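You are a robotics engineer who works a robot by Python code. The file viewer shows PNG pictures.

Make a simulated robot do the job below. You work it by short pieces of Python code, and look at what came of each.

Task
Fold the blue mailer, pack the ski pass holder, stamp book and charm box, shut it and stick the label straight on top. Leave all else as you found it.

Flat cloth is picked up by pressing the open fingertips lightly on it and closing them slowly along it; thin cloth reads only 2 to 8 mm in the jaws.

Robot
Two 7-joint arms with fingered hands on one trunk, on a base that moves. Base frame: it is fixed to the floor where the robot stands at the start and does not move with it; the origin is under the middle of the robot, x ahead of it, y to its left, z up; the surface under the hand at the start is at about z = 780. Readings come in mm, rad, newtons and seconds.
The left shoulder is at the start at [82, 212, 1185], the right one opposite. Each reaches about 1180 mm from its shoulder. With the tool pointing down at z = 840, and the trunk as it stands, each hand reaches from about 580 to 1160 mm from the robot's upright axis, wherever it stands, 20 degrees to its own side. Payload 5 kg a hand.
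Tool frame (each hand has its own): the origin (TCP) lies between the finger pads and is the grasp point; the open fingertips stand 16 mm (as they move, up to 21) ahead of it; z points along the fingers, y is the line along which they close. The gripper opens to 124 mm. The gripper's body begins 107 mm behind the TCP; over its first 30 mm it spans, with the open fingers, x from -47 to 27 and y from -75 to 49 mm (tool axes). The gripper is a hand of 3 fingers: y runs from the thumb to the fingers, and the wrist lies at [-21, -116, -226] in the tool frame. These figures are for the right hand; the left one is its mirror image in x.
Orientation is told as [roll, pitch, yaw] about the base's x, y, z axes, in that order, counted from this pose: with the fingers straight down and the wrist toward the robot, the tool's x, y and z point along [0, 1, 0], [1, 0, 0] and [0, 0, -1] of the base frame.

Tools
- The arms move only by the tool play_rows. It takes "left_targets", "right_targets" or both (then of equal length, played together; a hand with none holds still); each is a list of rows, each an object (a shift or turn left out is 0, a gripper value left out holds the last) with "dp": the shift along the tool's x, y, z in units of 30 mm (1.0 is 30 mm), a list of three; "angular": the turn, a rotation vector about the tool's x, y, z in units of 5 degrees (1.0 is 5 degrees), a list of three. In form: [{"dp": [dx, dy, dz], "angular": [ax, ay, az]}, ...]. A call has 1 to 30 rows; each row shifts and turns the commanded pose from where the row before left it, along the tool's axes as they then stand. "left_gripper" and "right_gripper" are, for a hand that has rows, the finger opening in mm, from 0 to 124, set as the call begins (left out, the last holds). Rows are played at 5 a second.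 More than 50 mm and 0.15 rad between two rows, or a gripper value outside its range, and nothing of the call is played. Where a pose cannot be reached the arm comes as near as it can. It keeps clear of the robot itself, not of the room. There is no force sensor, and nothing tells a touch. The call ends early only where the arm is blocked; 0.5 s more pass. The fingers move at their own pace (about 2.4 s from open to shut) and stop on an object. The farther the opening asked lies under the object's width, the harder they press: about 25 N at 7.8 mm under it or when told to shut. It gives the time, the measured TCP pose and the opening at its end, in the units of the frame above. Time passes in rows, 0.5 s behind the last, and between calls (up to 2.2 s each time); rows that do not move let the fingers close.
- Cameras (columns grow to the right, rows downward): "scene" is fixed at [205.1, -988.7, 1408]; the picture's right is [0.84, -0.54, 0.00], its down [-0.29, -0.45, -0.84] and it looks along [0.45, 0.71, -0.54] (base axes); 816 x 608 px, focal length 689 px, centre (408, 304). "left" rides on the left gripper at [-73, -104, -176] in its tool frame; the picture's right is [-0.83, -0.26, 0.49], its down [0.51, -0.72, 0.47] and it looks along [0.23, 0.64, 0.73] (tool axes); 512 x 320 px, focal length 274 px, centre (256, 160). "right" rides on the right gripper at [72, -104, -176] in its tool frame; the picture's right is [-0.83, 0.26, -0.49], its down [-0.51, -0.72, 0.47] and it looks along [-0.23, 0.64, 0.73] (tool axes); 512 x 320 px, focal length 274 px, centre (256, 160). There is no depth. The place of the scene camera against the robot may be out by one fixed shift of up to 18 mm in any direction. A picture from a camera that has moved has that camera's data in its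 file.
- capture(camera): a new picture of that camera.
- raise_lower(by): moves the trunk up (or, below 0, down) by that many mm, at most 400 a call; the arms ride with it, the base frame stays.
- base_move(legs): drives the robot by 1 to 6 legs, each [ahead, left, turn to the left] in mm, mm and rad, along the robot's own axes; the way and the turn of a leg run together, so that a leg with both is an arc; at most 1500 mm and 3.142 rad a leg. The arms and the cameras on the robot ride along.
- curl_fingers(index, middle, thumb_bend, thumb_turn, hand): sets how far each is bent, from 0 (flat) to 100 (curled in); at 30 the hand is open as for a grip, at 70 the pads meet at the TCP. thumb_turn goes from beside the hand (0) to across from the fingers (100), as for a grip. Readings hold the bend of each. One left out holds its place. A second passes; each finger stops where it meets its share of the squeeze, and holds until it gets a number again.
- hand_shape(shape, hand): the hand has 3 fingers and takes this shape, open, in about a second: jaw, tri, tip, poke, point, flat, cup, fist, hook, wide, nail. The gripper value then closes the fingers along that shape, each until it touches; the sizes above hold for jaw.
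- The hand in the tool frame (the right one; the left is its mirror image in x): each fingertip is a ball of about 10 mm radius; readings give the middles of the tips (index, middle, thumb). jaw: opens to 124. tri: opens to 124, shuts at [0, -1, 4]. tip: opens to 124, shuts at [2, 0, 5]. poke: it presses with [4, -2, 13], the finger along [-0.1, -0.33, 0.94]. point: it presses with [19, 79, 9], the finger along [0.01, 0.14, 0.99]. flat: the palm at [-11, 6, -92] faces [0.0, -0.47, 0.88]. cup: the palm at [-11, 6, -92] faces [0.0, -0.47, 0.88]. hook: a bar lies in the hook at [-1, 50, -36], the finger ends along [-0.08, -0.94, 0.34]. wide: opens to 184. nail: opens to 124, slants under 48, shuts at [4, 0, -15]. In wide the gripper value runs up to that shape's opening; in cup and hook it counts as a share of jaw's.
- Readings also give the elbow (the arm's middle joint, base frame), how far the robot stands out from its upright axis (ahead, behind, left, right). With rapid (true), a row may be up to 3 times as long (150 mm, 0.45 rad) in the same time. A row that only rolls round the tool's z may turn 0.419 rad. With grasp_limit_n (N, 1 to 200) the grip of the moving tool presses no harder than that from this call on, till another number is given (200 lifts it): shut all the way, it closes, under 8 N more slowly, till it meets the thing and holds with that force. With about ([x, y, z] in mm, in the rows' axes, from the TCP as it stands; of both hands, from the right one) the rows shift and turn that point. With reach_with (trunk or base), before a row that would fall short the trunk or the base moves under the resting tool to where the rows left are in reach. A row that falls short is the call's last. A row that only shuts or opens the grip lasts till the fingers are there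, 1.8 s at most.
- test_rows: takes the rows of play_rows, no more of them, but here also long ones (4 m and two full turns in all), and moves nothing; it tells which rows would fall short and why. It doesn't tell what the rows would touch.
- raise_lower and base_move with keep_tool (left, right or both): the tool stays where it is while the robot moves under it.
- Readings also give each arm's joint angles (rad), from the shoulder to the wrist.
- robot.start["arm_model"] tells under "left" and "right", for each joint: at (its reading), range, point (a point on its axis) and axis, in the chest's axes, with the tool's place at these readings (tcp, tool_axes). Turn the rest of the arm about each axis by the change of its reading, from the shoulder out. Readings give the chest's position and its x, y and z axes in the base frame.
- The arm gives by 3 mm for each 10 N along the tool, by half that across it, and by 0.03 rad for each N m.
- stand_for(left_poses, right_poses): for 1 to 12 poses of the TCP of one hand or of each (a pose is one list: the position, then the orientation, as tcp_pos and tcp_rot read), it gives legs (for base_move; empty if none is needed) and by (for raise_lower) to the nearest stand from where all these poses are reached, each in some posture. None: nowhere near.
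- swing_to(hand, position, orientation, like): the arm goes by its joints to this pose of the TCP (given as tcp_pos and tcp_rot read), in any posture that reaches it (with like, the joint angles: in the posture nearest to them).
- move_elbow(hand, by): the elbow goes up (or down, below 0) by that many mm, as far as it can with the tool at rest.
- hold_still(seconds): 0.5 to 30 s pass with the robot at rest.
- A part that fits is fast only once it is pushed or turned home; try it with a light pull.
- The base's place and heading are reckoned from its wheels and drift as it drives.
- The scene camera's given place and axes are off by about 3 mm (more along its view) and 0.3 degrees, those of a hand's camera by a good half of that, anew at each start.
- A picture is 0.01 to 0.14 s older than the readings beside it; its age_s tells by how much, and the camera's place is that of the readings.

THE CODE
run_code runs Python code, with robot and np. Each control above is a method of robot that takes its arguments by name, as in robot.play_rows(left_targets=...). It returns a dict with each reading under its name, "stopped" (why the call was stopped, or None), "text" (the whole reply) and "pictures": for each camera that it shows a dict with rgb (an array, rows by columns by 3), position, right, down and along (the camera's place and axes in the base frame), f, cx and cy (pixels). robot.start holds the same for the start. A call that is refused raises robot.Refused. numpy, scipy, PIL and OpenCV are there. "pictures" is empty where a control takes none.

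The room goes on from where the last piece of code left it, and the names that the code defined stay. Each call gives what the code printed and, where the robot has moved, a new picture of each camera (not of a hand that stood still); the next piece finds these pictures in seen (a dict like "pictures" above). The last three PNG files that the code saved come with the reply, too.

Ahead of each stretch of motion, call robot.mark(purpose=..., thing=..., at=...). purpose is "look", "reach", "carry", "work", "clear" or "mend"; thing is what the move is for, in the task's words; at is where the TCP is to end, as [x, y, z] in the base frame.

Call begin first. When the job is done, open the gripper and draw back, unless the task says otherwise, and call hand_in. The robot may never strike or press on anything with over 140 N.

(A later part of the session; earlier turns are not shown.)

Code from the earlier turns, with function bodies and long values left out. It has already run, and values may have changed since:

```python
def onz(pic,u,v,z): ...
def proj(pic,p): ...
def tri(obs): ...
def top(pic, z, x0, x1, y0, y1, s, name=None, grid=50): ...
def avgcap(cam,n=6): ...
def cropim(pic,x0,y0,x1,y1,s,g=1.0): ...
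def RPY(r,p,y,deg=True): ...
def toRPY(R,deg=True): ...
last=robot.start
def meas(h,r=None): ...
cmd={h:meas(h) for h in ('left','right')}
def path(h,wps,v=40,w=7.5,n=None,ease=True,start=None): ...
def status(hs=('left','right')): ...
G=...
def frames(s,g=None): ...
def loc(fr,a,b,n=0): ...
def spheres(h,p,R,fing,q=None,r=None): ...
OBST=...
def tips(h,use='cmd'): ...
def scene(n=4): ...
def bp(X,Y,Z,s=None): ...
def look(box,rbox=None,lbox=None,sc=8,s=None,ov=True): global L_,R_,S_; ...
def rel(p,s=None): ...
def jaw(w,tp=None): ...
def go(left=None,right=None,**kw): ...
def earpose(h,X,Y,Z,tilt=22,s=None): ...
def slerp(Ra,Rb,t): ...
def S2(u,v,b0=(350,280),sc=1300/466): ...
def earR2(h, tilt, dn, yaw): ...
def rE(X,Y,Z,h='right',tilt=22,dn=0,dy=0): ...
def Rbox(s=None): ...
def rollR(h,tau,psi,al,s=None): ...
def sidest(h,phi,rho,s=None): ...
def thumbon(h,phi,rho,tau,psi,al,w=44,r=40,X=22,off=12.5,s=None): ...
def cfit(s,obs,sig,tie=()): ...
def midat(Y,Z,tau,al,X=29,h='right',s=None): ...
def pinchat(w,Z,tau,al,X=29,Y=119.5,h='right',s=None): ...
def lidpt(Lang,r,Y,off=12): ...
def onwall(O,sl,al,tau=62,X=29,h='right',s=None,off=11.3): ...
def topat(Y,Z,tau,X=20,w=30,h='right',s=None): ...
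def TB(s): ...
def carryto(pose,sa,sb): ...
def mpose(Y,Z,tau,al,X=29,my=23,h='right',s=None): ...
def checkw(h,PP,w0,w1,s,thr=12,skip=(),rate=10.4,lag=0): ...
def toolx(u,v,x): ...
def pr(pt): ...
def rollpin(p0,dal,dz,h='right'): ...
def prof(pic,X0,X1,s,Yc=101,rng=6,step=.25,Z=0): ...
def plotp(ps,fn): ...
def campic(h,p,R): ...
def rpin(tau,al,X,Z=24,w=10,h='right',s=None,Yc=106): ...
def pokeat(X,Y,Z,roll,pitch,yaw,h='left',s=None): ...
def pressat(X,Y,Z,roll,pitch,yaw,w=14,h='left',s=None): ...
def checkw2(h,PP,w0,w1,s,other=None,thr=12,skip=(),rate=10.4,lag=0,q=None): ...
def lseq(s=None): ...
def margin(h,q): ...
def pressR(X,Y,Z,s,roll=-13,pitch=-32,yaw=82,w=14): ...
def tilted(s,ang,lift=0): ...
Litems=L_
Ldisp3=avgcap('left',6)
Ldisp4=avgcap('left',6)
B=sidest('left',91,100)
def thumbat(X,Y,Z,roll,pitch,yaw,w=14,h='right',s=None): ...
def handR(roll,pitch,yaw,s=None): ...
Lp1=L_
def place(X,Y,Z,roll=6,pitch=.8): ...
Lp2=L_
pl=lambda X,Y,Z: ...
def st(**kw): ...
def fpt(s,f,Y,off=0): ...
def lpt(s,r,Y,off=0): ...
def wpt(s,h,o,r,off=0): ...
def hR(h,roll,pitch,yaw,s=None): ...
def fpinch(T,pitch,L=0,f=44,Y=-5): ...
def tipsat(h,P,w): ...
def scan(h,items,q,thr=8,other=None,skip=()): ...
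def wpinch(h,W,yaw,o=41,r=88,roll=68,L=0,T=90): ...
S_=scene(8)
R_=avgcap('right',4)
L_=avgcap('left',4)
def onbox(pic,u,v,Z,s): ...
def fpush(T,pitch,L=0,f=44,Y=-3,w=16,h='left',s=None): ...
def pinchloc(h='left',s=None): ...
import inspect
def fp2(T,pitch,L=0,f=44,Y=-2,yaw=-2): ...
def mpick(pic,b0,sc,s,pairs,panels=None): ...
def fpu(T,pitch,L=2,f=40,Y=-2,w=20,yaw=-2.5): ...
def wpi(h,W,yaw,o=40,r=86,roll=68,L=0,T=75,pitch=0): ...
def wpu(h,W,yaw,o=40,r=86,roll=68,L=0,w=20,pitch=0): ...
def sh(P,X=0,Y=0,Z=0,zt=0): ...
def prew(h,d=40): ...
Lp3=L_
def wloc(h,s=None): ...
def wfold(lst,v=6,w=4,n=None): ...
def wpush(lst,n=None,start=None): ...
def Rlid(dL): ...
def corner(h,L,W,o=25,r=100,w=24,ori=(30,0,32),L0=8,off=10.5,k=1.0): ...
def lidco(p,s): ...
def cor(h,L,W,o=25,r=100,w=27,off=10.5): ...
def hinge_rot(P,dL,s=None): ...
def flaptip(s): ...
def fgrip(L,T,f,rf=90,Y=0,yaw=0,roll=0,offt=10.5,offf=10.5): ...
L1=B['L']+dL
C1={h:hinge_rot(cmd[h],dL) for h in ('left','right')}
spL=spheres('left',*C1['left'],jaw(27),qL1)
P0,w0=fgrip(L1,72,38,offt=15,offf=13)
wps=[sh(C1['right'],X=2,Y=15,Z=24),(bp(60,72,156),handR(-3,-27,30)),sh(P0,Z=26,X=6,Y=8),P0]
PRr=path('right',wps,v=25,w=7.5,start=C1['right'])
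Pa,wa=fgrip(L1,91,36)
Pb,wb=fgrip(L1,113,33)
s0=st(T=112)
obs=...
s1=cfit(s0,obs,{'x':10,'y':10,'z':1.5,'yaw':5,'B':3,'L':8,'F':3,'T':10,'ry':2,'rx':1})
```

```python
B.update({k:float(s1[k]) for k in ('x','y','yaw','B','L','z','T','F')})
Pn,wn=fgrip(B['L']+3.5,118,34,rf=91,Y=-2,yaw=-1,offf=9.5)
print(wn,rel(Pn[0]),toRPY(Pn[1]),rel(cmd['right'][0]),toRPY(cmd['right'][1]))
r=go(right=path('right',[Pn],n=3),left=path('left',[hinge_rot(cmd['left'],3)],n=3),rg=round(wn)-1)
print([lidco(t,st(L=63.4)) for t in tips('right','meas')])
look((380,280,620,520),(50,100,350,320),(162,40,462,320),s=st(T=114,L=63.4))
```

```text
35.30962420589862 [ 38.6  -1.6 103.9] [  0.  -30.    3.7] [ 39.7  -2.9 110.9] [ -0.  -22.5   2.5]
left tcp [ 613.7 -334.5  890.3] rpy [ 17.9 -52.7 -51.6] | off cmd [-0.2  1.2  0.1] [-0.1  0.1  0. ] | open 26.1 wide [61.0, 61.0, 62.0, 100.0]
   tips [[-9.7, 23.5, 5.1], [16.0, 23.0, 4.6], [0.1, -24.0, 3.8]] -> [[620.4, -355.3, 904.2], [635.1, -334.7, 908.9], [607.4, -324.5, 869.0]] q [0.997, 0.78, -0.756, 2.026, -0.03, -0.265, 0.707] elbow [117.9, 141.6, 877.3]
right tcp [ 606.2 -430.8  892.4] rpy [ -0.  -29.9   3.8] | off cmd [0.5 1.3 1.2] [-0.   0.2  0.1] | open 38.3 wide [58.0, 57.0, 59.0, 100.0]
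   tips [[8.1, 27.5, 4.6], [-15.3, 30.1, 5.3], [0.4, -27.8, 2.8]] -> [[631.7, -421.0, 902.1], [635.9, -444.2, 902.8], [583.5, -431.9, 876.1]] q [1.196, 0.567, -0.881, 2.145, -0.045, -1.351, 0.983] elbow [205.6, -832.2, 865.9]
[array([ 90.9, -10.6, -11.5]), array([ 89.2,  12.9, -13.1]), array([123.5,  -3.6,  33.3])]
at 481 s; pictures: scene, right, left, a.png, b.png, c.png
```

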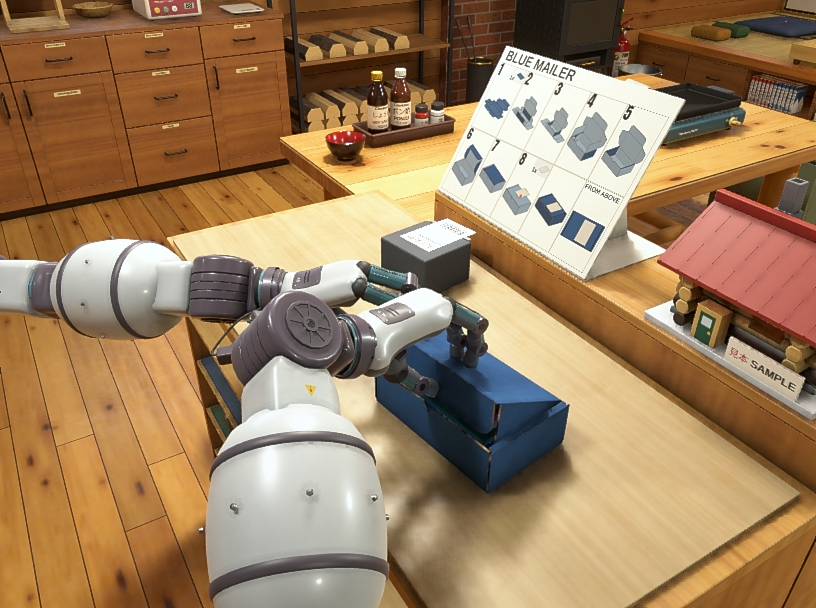

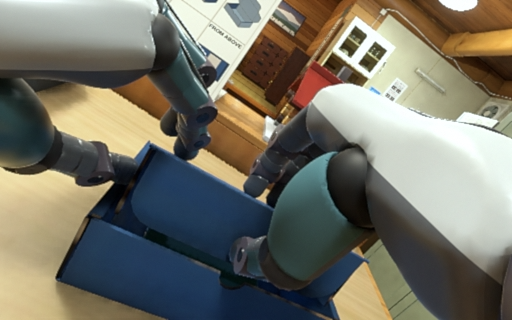

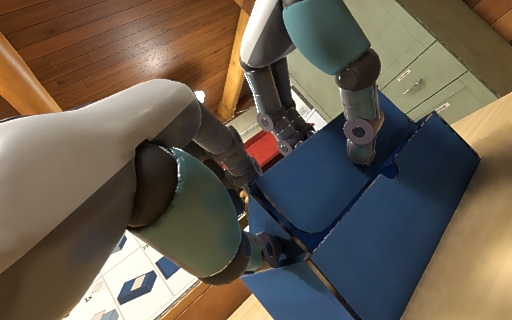

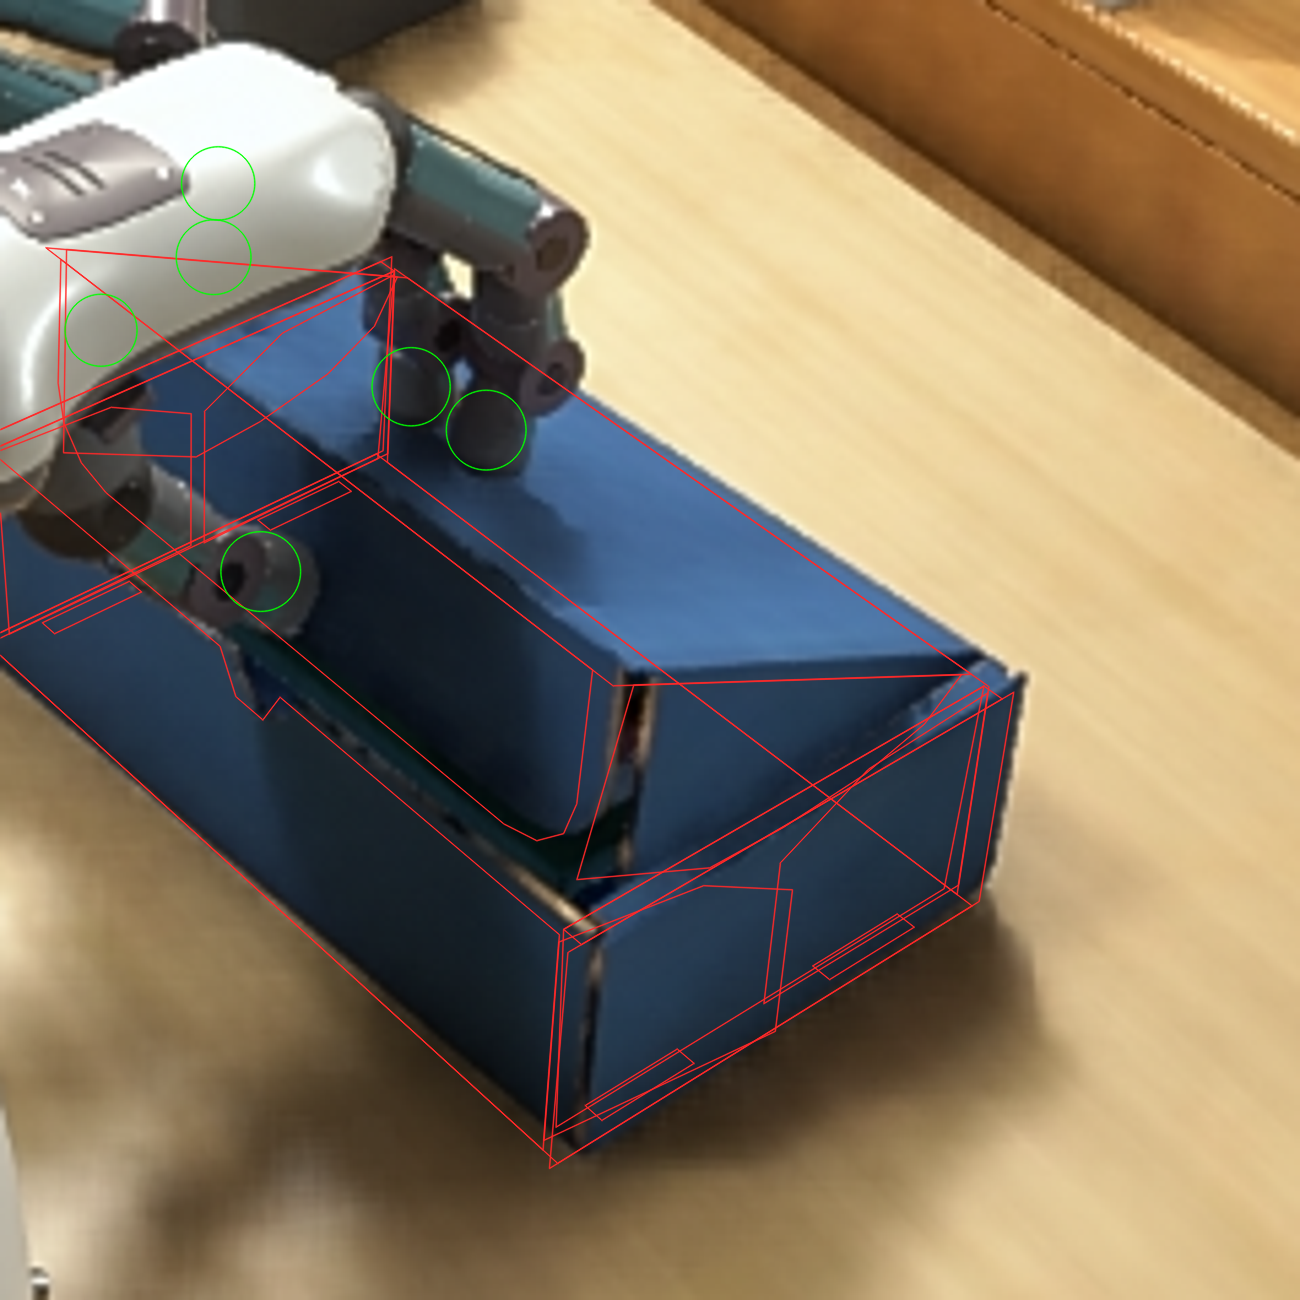

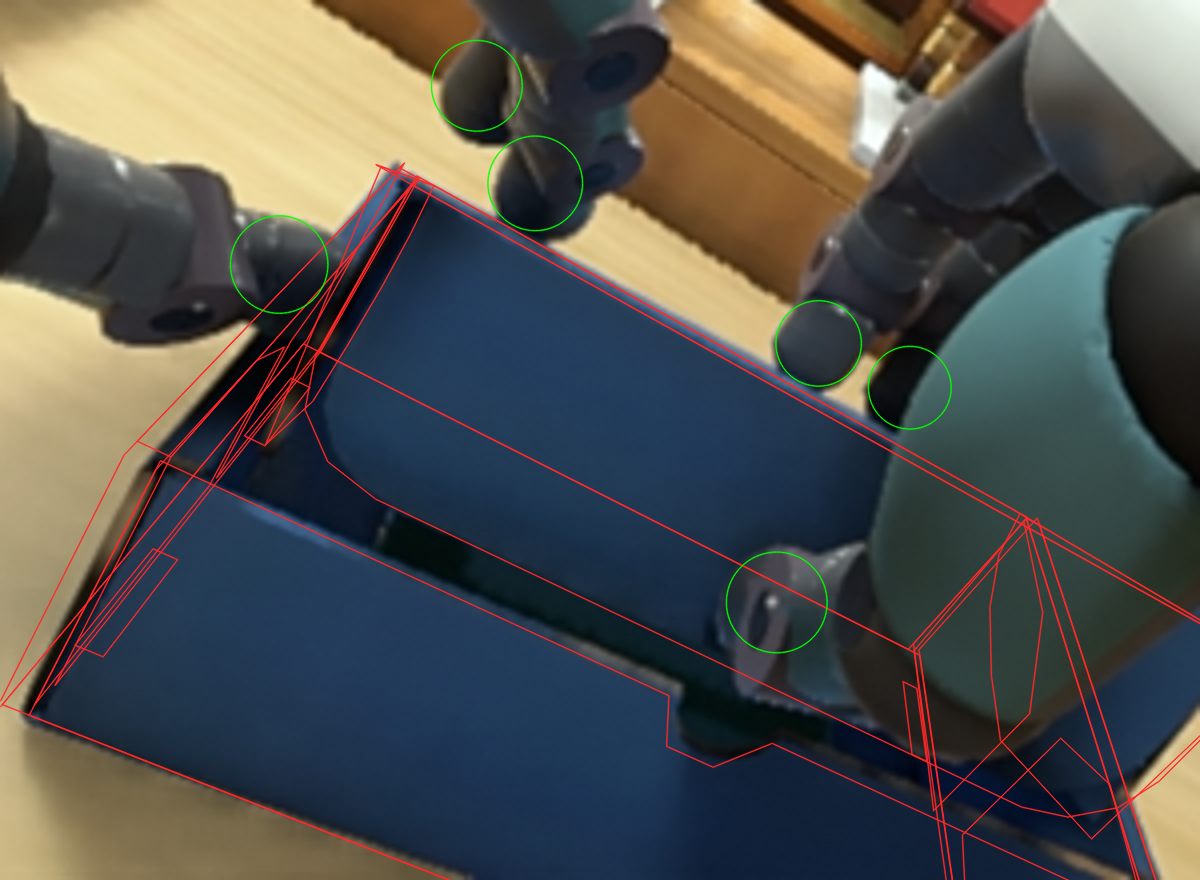

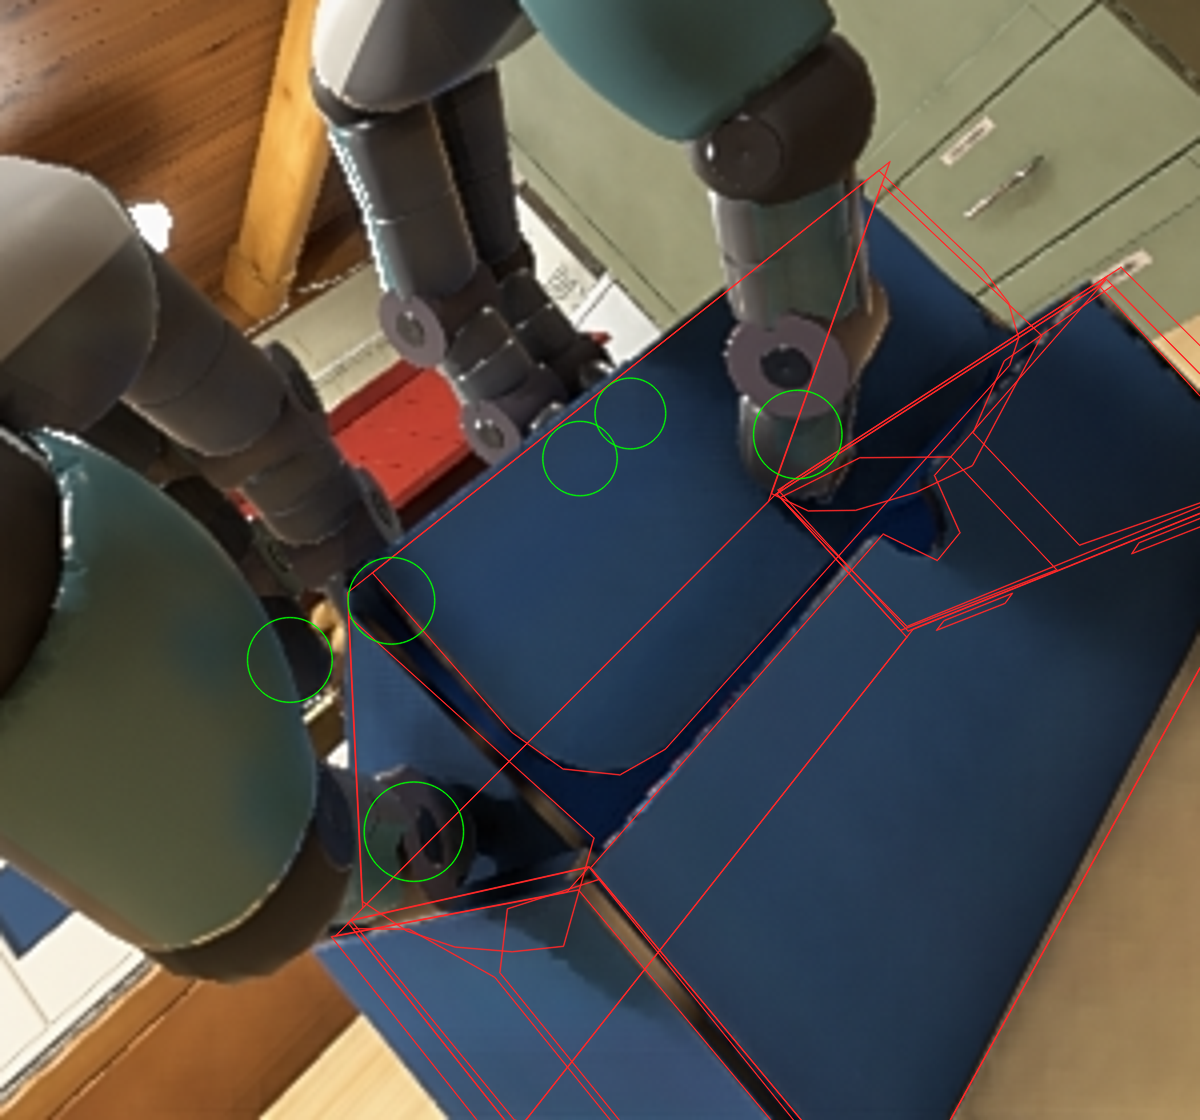

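```python
s0=st(T=114,L=63.4)
obs=[mpick(S_,(380,280),1300/240,s0,[(556,1163,583,1155,'base'),(568,951,603,935,'O+'),(1013,692,1026,675,'O+'),(972,906,986,888,'base'),(592,672,620,672,'T'),(537,840,560,838,'T')]),
     mpick(R_,(50,100),4,s0,[(3,705,24,716,'base'),(124,455,143,467,'O-'),(669,696,683,687,'F'),(376,499,395,503,'T')]),
     mpick(L_,(162,40),4,s0,[(590,867,592,852,'F'),(1122,267,1092,280,'O+'),(883,534,872,536,'F'),(350,592,350,575,'L'),(620,774,620,772,'T'),(335,936,320,945,'O-')])]
s1=cfit(s0,obs,{'x':10,'y':10,'z':1.5,'yaw':5,'B':2,'L':5,'F':2,'T':8})
B.update({k:float(s1[k]) for k in ('x','y','yaw','B','L','z','T','F')})
print(flaptip(B),[lidco(t,B) for t in tips('right','meas')],[rel(t) for t in tips('right','meas')])
Pn2=hinge_rot(cmd['right'],8.5)
print([rel(t) for t in tipsat('right',Pn2,36)],flaptip(st(L=B['L']+8.5)))
checkw2('right',[Pn2],36,36,st(L=B['L']+8.5),thr=8,other=spheres('left',*meas('left'),jaw(27),np.array(last['left_joint angles'])))
```

```text
{'x': 647.9, 'y': -430.5, 'z': 787.7, 'yaw': -173.3, 'B': 91.6, 'L': 62.3, 'F': 90.9, 'T': 115.4} err [1.5 1.8 1.  0.2 1.6 1.3 2.1 2.3 1.3 1.4 1.3 1.6 0.8 1.3 2.3 0.8]
[53.8  0.  65. ] [array([ 92.6, -11.4, -10.1]), array([ 91.7,  12.1, -11.4]), array([125.4,  -6.2,  34.8])] [array([ 14.9, -11.4, 114.4]), array([ 13.5,  12.1, 115. ]), array([64.1, -6.2, 88.4])]
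[array([ 21.5, -10.4, 101.2]), array([ 22.8,  14. , 101. ]), array([67. , -4.6, 67.1])] [52.6 -0.  47.6]
0 [ 601.1 -432.7  875.1] 36 0.0 {('thumb', 'F'): -3.1, ('index', 'L'): -1.8, ('middle', 'L'): -2.6, ('thumb', 'T'): 0.8}
at 481 s; pictures: none, as the robot has not moved
```

```python
Sd=avgcap('scene',6)
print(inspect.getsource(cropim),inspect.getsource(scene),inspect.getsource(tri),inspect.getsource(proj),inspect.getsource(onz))
Sd=scene()
cropim(Sd,370,205,490,305,10,1.0).save('a.png')
from PIL import Image
ims=[]
for nm in ['Lp1','Lp2','Lp3','Ldisp','Ldisp2','Ldisp3','Ldisp4','Litems']:
    p=globals()[nm];print(nm,np.round(p['position']),np.round(p['along'],2),np.round(proj(p,np.array([870,-85,855.]))))
    ims.append(Image.fromarray(np.clip(p['rgb'],0,255).astype(np.uint8)))
W_=Image.new('RGB',(1536,960))
for i,im in enumerate(ims): W_.paste(im,((i%3)*512,(i//3)*320))
W_.save('b.png')
```

```text
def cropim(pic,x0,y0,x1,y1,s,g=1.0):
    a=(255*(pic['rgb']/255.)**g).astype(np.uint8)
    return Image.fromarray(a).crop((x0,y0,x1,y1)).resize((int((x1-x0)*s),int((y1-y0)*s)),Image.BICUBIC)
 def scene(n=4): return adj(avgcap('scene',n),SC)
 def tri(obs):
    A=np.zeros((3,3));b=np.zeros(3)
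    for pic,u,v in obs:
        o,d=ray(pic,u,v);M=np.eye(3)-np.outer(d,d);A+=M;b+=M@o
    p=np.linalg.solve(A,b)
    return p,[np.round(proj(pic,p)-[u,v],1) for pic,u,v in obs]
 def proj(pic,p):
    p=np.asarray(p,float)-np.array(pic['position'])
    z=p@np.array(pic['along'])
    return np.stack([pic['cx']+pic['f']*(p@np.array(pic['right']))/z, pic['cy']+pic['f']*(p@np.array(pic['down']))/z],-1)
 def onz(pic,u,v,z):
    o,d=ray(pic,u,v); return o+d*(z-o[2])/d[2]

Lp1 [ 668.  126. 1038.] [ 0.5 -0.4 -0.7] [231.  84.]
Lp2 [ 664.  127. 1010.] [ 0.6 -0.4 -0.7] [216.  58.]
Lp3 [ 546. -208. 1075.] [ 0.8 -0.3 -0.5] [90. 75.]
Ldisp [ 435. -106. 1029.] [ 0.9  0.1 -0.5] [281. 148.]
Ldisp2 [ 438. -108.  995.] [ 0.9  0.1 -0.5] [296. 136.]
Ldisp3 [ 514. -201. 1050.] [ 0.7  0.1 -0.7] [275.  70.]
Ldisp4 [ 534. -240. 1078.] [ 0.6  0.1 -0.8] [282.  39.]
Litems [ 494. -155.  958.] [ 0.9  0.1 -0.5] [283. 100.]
at 481 s; pictures: a.png, b.png
```

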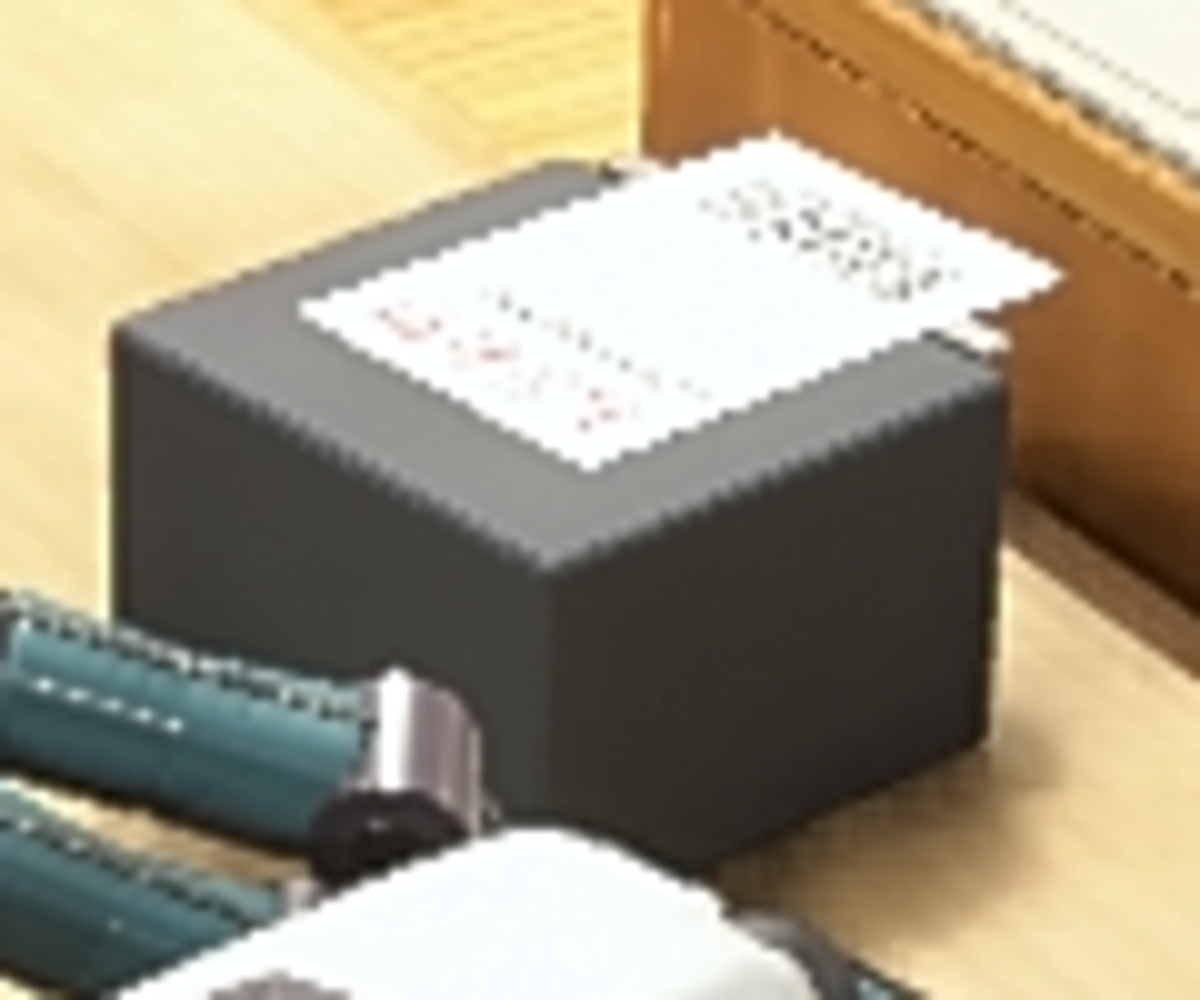

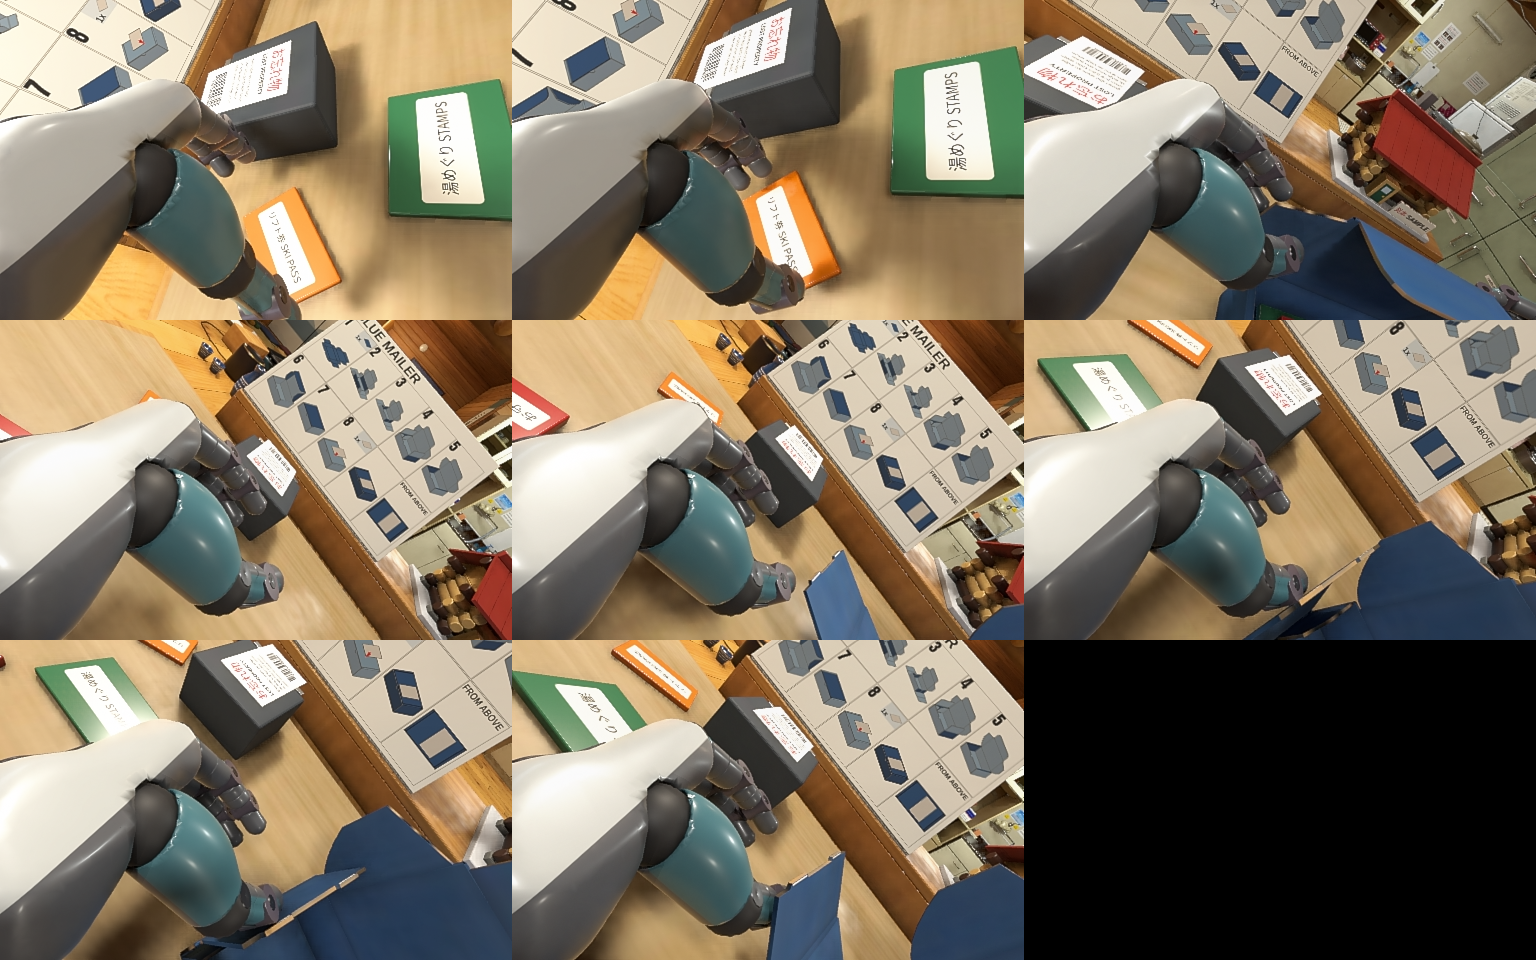

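```python
def two_(l,name):
    ims=[cropim(p,*b,s) for p,b,s in l];W_=Image.new('RGB',(sum(i.width for i in ims),max(i.height for i in ims)));x=0
    for i in ims: W_.paste(i,(x,0));x+=i.width
    W_.save(name)
two_([(Lp1,(190,10,350,170),5),(Lp2,(175,0,335,160),5)],'a.png')
two_([(Lp3,(0,20,160,120),5),(Ldisp4,(165,0,325,130),5)],'b.png')
two_([(Litems,(185,45,345,165),5),(Ldisp3,(165,20,325,140),5)],'c.png')
```

```text
at 481 s; pictures: a.png, b.png, c.png
```

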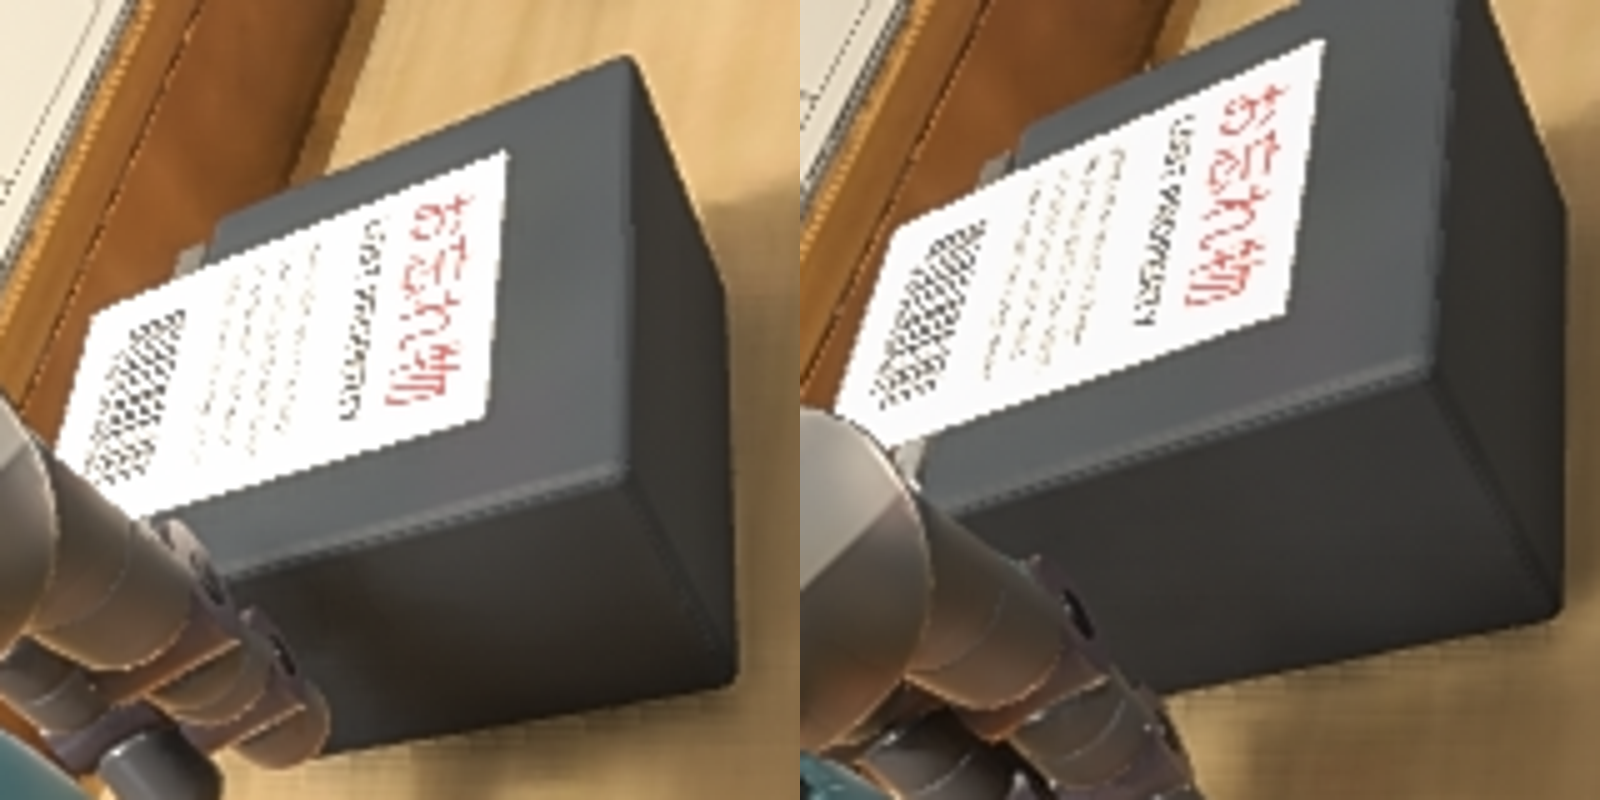

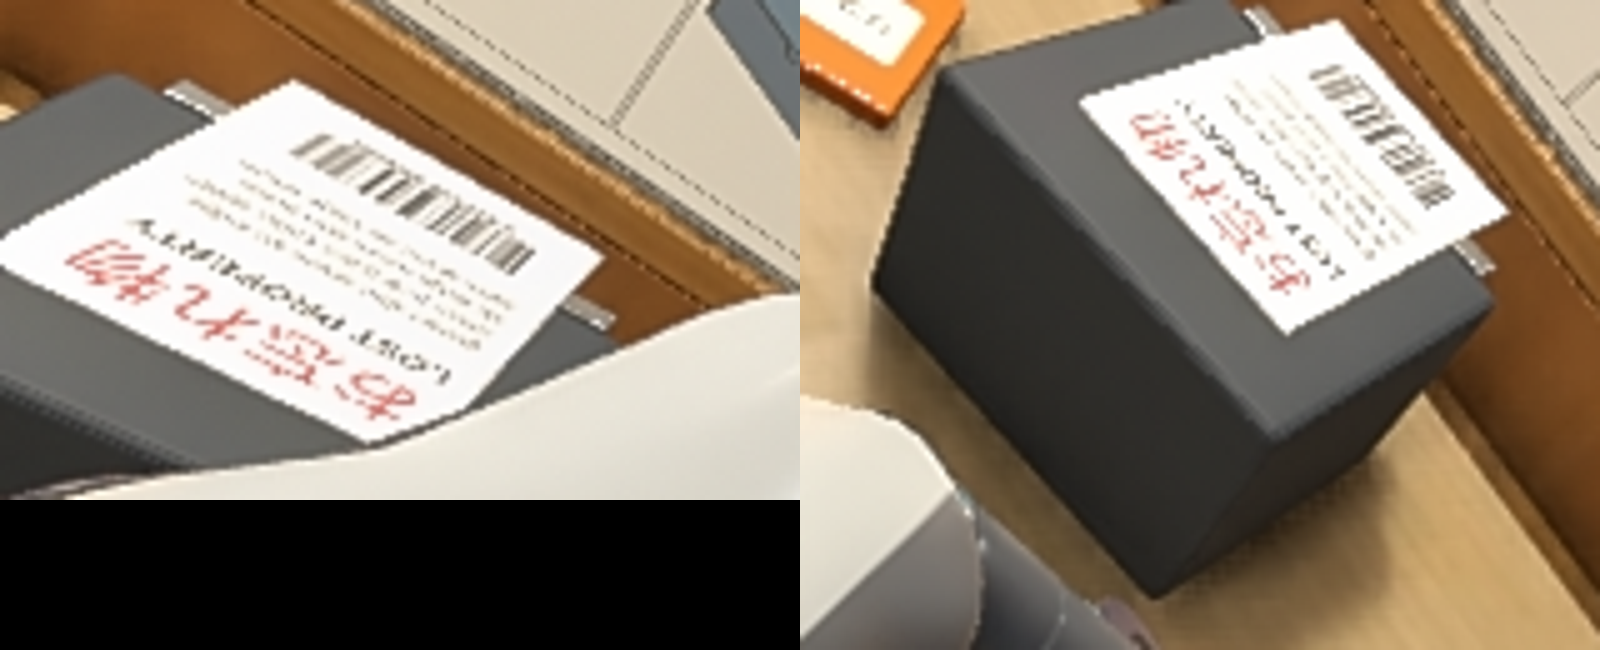

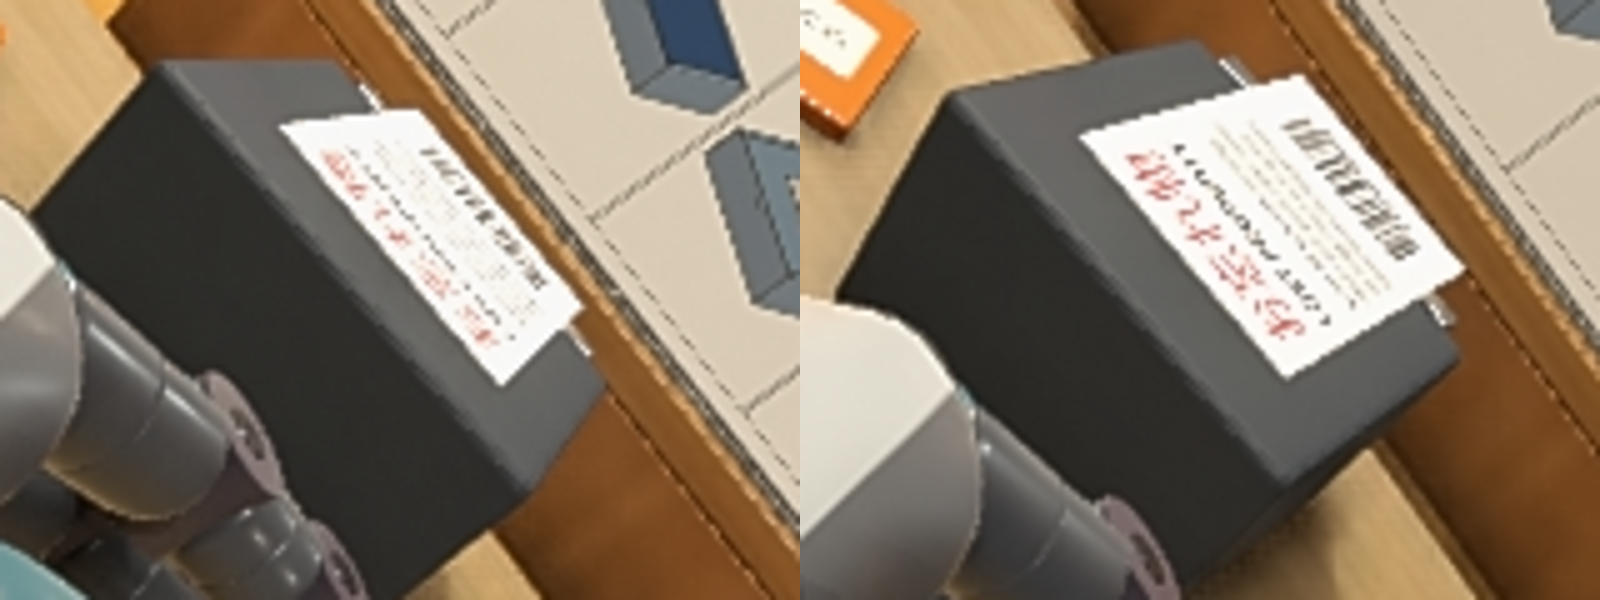

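```python
V={'S':(Sd,370,205,10),'p1':(Lp1,190,10,5),'p2':(Lp2,175,0,5),'p3':(Lp3,0,20,5),'d4':(Ldisp4,165,0,5),'it':(Litems,185,45,5),'d3':(Ldisp3,165,20,5)}
def T3(**k):
    return tri([(V[n][0],V[n][1]+u/V[n][3],V[n][2]+v/V[n][3]) for n,(u,v) in k.items()])
LB={}
for nm,k in {'NL':dict(S=(298,310),p1=(486,417),p2=(485,314),d4=(278,102),it=(279,126),d3=(278,135)),
 'NR':dict(S=(590,470),p1=(508,150),p2=(526,40),p3=(370,443),d4=(490,335),it=(502,387),d3=(488,379)),
 'FR':dict(S=(1068,272),p1=(92,315),p2=(95,228),p3=(605,258),d4=(712,212),it=(584,308),d3=(667,268)),
 'FL':dict(S=(778,132),p3=(293,80),d4=(538,20),it=(418,109),d3=(503,74)),
 'dNL':dict(S=(110,328),p1=(628,478),p2=(632,368),d4=(140,70)),
 'dNR':dict(S=(548,570),p1=(630,55),d4=(475,440)),
 'dFR':dict(S=(1005,372),p1=(215,220),p2=(222,130),d4=(695,300)),
 'dFL':dict(S=(552,158),p3=(115,73),d3=(395,40)),
 'barR':dict(S=(1008,340),p1=(182,250),p3=(613,318),d4=(696,265),d3=(655,320)),
 'barL':dict(S=(630,155),p3=(183,80),d4=(455,6),d3=(435,55))}.items():
    p,e=T3(**k);LB[nm]=p;print(nm,p.round(1),np.round([np.hypot(*x) for x in e],1))
for a,b in [('NL','NR'),('FL','FR'),('NL','FL'),('NR','FR')]:
    d=LB[b]-LB[a];print(a,b,np.linalg.norm(d).round(1),np.degrees(np.arctan2(d[1],d[0])).round(1))
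print(OBST)
top(Sd,862,880,1000,-330,120,3,'a.png');top(Lp3,862,880,1000,-330,120,3,'b.png');top(Lp1,862,880,1000,-330,120,3,'c.png')
```

```text
NL [781.8 -44.9 862.7] [0.8 0.8 1.7 1.  0.4 0.9]
NR [ 791.7 -119.6  863.1] [1.8 1.2 1.5 9.3 2.1 0.8 1. ]
FR [ 906.1 -105.2  862.5] [0.5 1.  1.6 0.8 0.6 0.3 0.4]
FL [897.  -27.9 861.2] [0.6 1.1 0.5 0.7 0.3]
dNL [752.7 -28.7 859.3] [0.5 0.6 1.6 1.1]
dNR [ 768.9 -145.   859.8] [0.1 0.8 0.6]
dFR [ 875.3 -129.4  861.4] [0.6 1.  1.5 1.4]
dFL [857.2 -13.5 860.6] [0.8 0.9 0.3]
barR [ 882.1 -119.7  861.9] [0.7 1.5 1.  0.6 0.6]
barL [870.6 -18.8 859.8] [0.7 0.9 0.9 0.9]
NL NR 75.4 -82.4
FL FR 77.8 -83.3
NL FL 116.4 8.4
NR FR 115.3 7.2
{'mat': ((453, -738, 700), (920, 300, 787.8)), 'table': ((446, -765, 0), (945, 320, 780)), 'riser': ((935, -768, 700), (1200, 100, 862)), 'disp': ((770, -145, 700), (900, -15, 857)), 'cabin': ((944, -720, 800), (1200, -420, 1060)), 'board': ((945, -290, 800), (1200, 100, 1100))}
at 481 s; pictures: a.png, b.png, c.png
```

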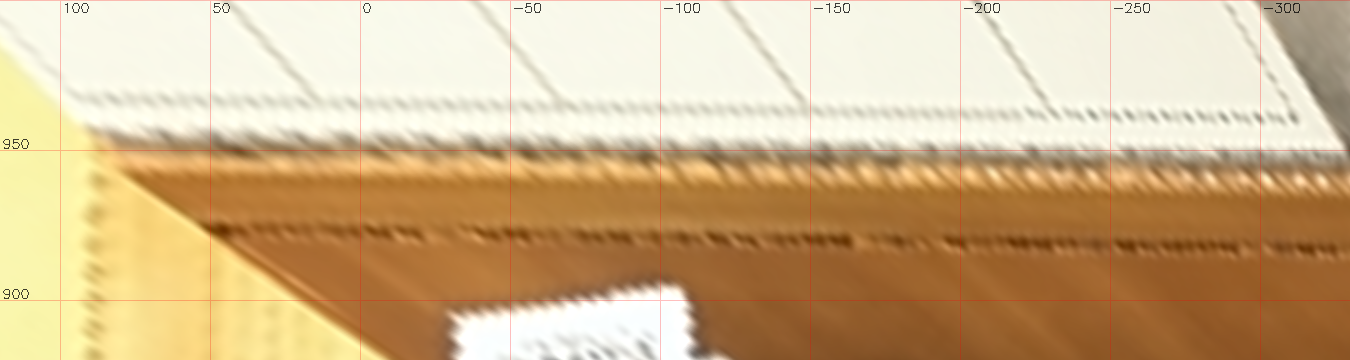

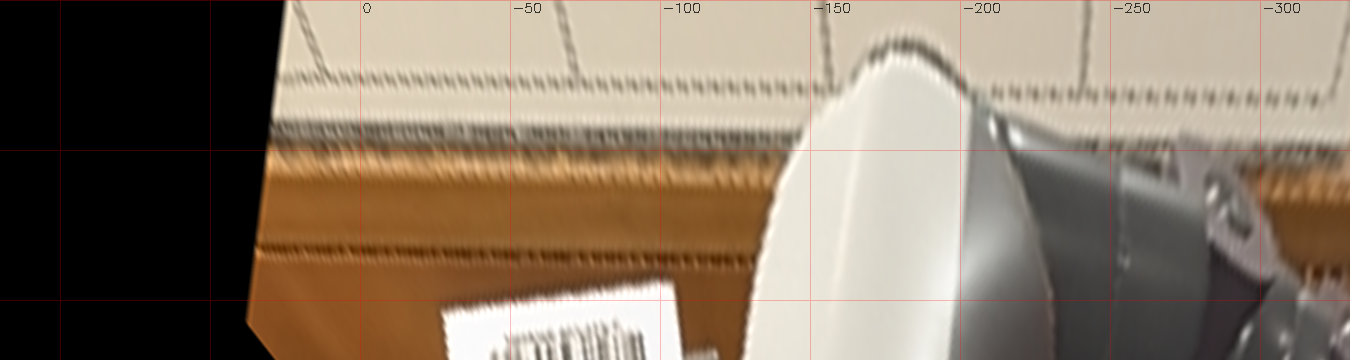

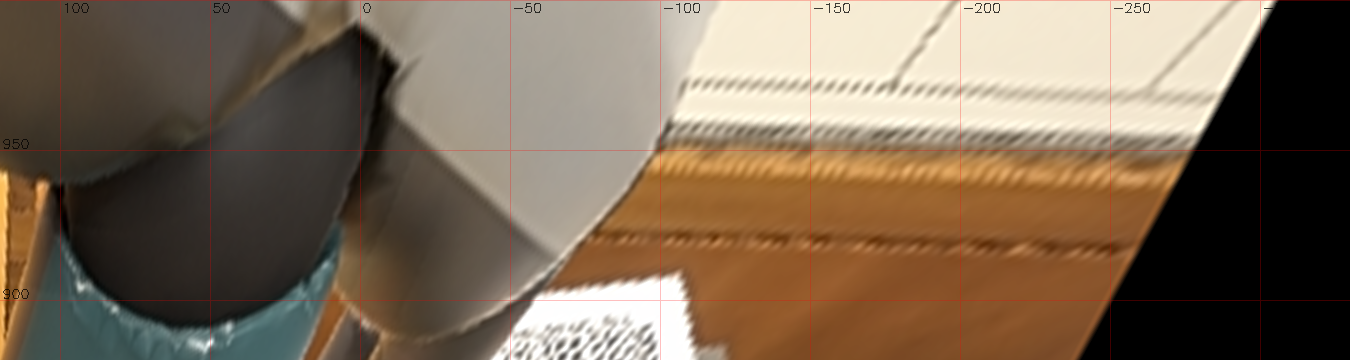

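```python
OBST['disp']=((750,-147,700),(884,-12,863))
cL=cmd['left']
Pn2=hinge_rot(cmd['right'],6)
PR=path('right',[Pn2],n=3)
W1=sh(cL,X=2,Y=-16,Z=14);W2=(np.array([625,-245,965.]),RPY(5,-56,-62))
PL=[cL,cL]+path('left',[W1,W2],v=22)
spR=spheres('right',*Pn2,jaw(36),np.array(last['right_joint angles']))
print(checkw2('left',PL[2:],27,27,st(L=68),other=spR,thr=10))
robot.mark(purpose='work',thing='shut the lid of the blue mailer, flap inside',at=[float(x) for x in Pn2[0]])
r=go(left=PL,right=PR)
B['L']+=6
look((380,280,620,520),(0,60,400,320),(162,40,512,320))
```

```text
0 [ 611.3 -327.8  897.4] 27 0.0 {('thumb', 'W-'): 7.7} 
[ 1.5  1.1 -1.2  1.8  0.2  0.4  1. ]
left tcp [ 626.1 -245.8  966.4] rpy [  4.6 -56.1 -61.9] | off cmd [ 1.1 -0.8  1.4] [-0.2  0.1 -0.2] | open 27.2 wide [61.0, 61.0, 61.0, 100.0]
   tips [[-8.4, 23.7, 5.7], [16.0, 23.0, 4.6], [-0.1, -24.3, 3.0]] -> [[627.8, -265.8, 982.5], [647.8, -251.8, 983.7], [621.0, -236.0, 944.5]] q [1.543, 1.096, -1.25, 1.82, 0.216, 0.356, 1.009] elbow [151.5, 236.5, 1062.0]
right tcp [ 601.5 -430.9  880.9] rpy [  0.8 -35.9   3.5] | off cmd [-0.7  1.6  1. ] [0.3 0.2 0.3] | open 38.4 wide [58.0, 57.0, 59.0, 100.0]
   tips [[8.1, 27.5, 4.6], [-14.9, 30.0, 4.8], [0.4, -27.8, 2.8]] -> [[625.9, -421.2, 893.4], [629.6, -444.0, 894.4], [580.6, -431.7, 862.3]] q [1.124, 0.583, -0.895, 2.157, -0.204, -1.255, 1.045] elbow [181.2, -838.0, 850.6]
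at 484 s; pictures: scene, right, left, a.png, b.png, c.png
```

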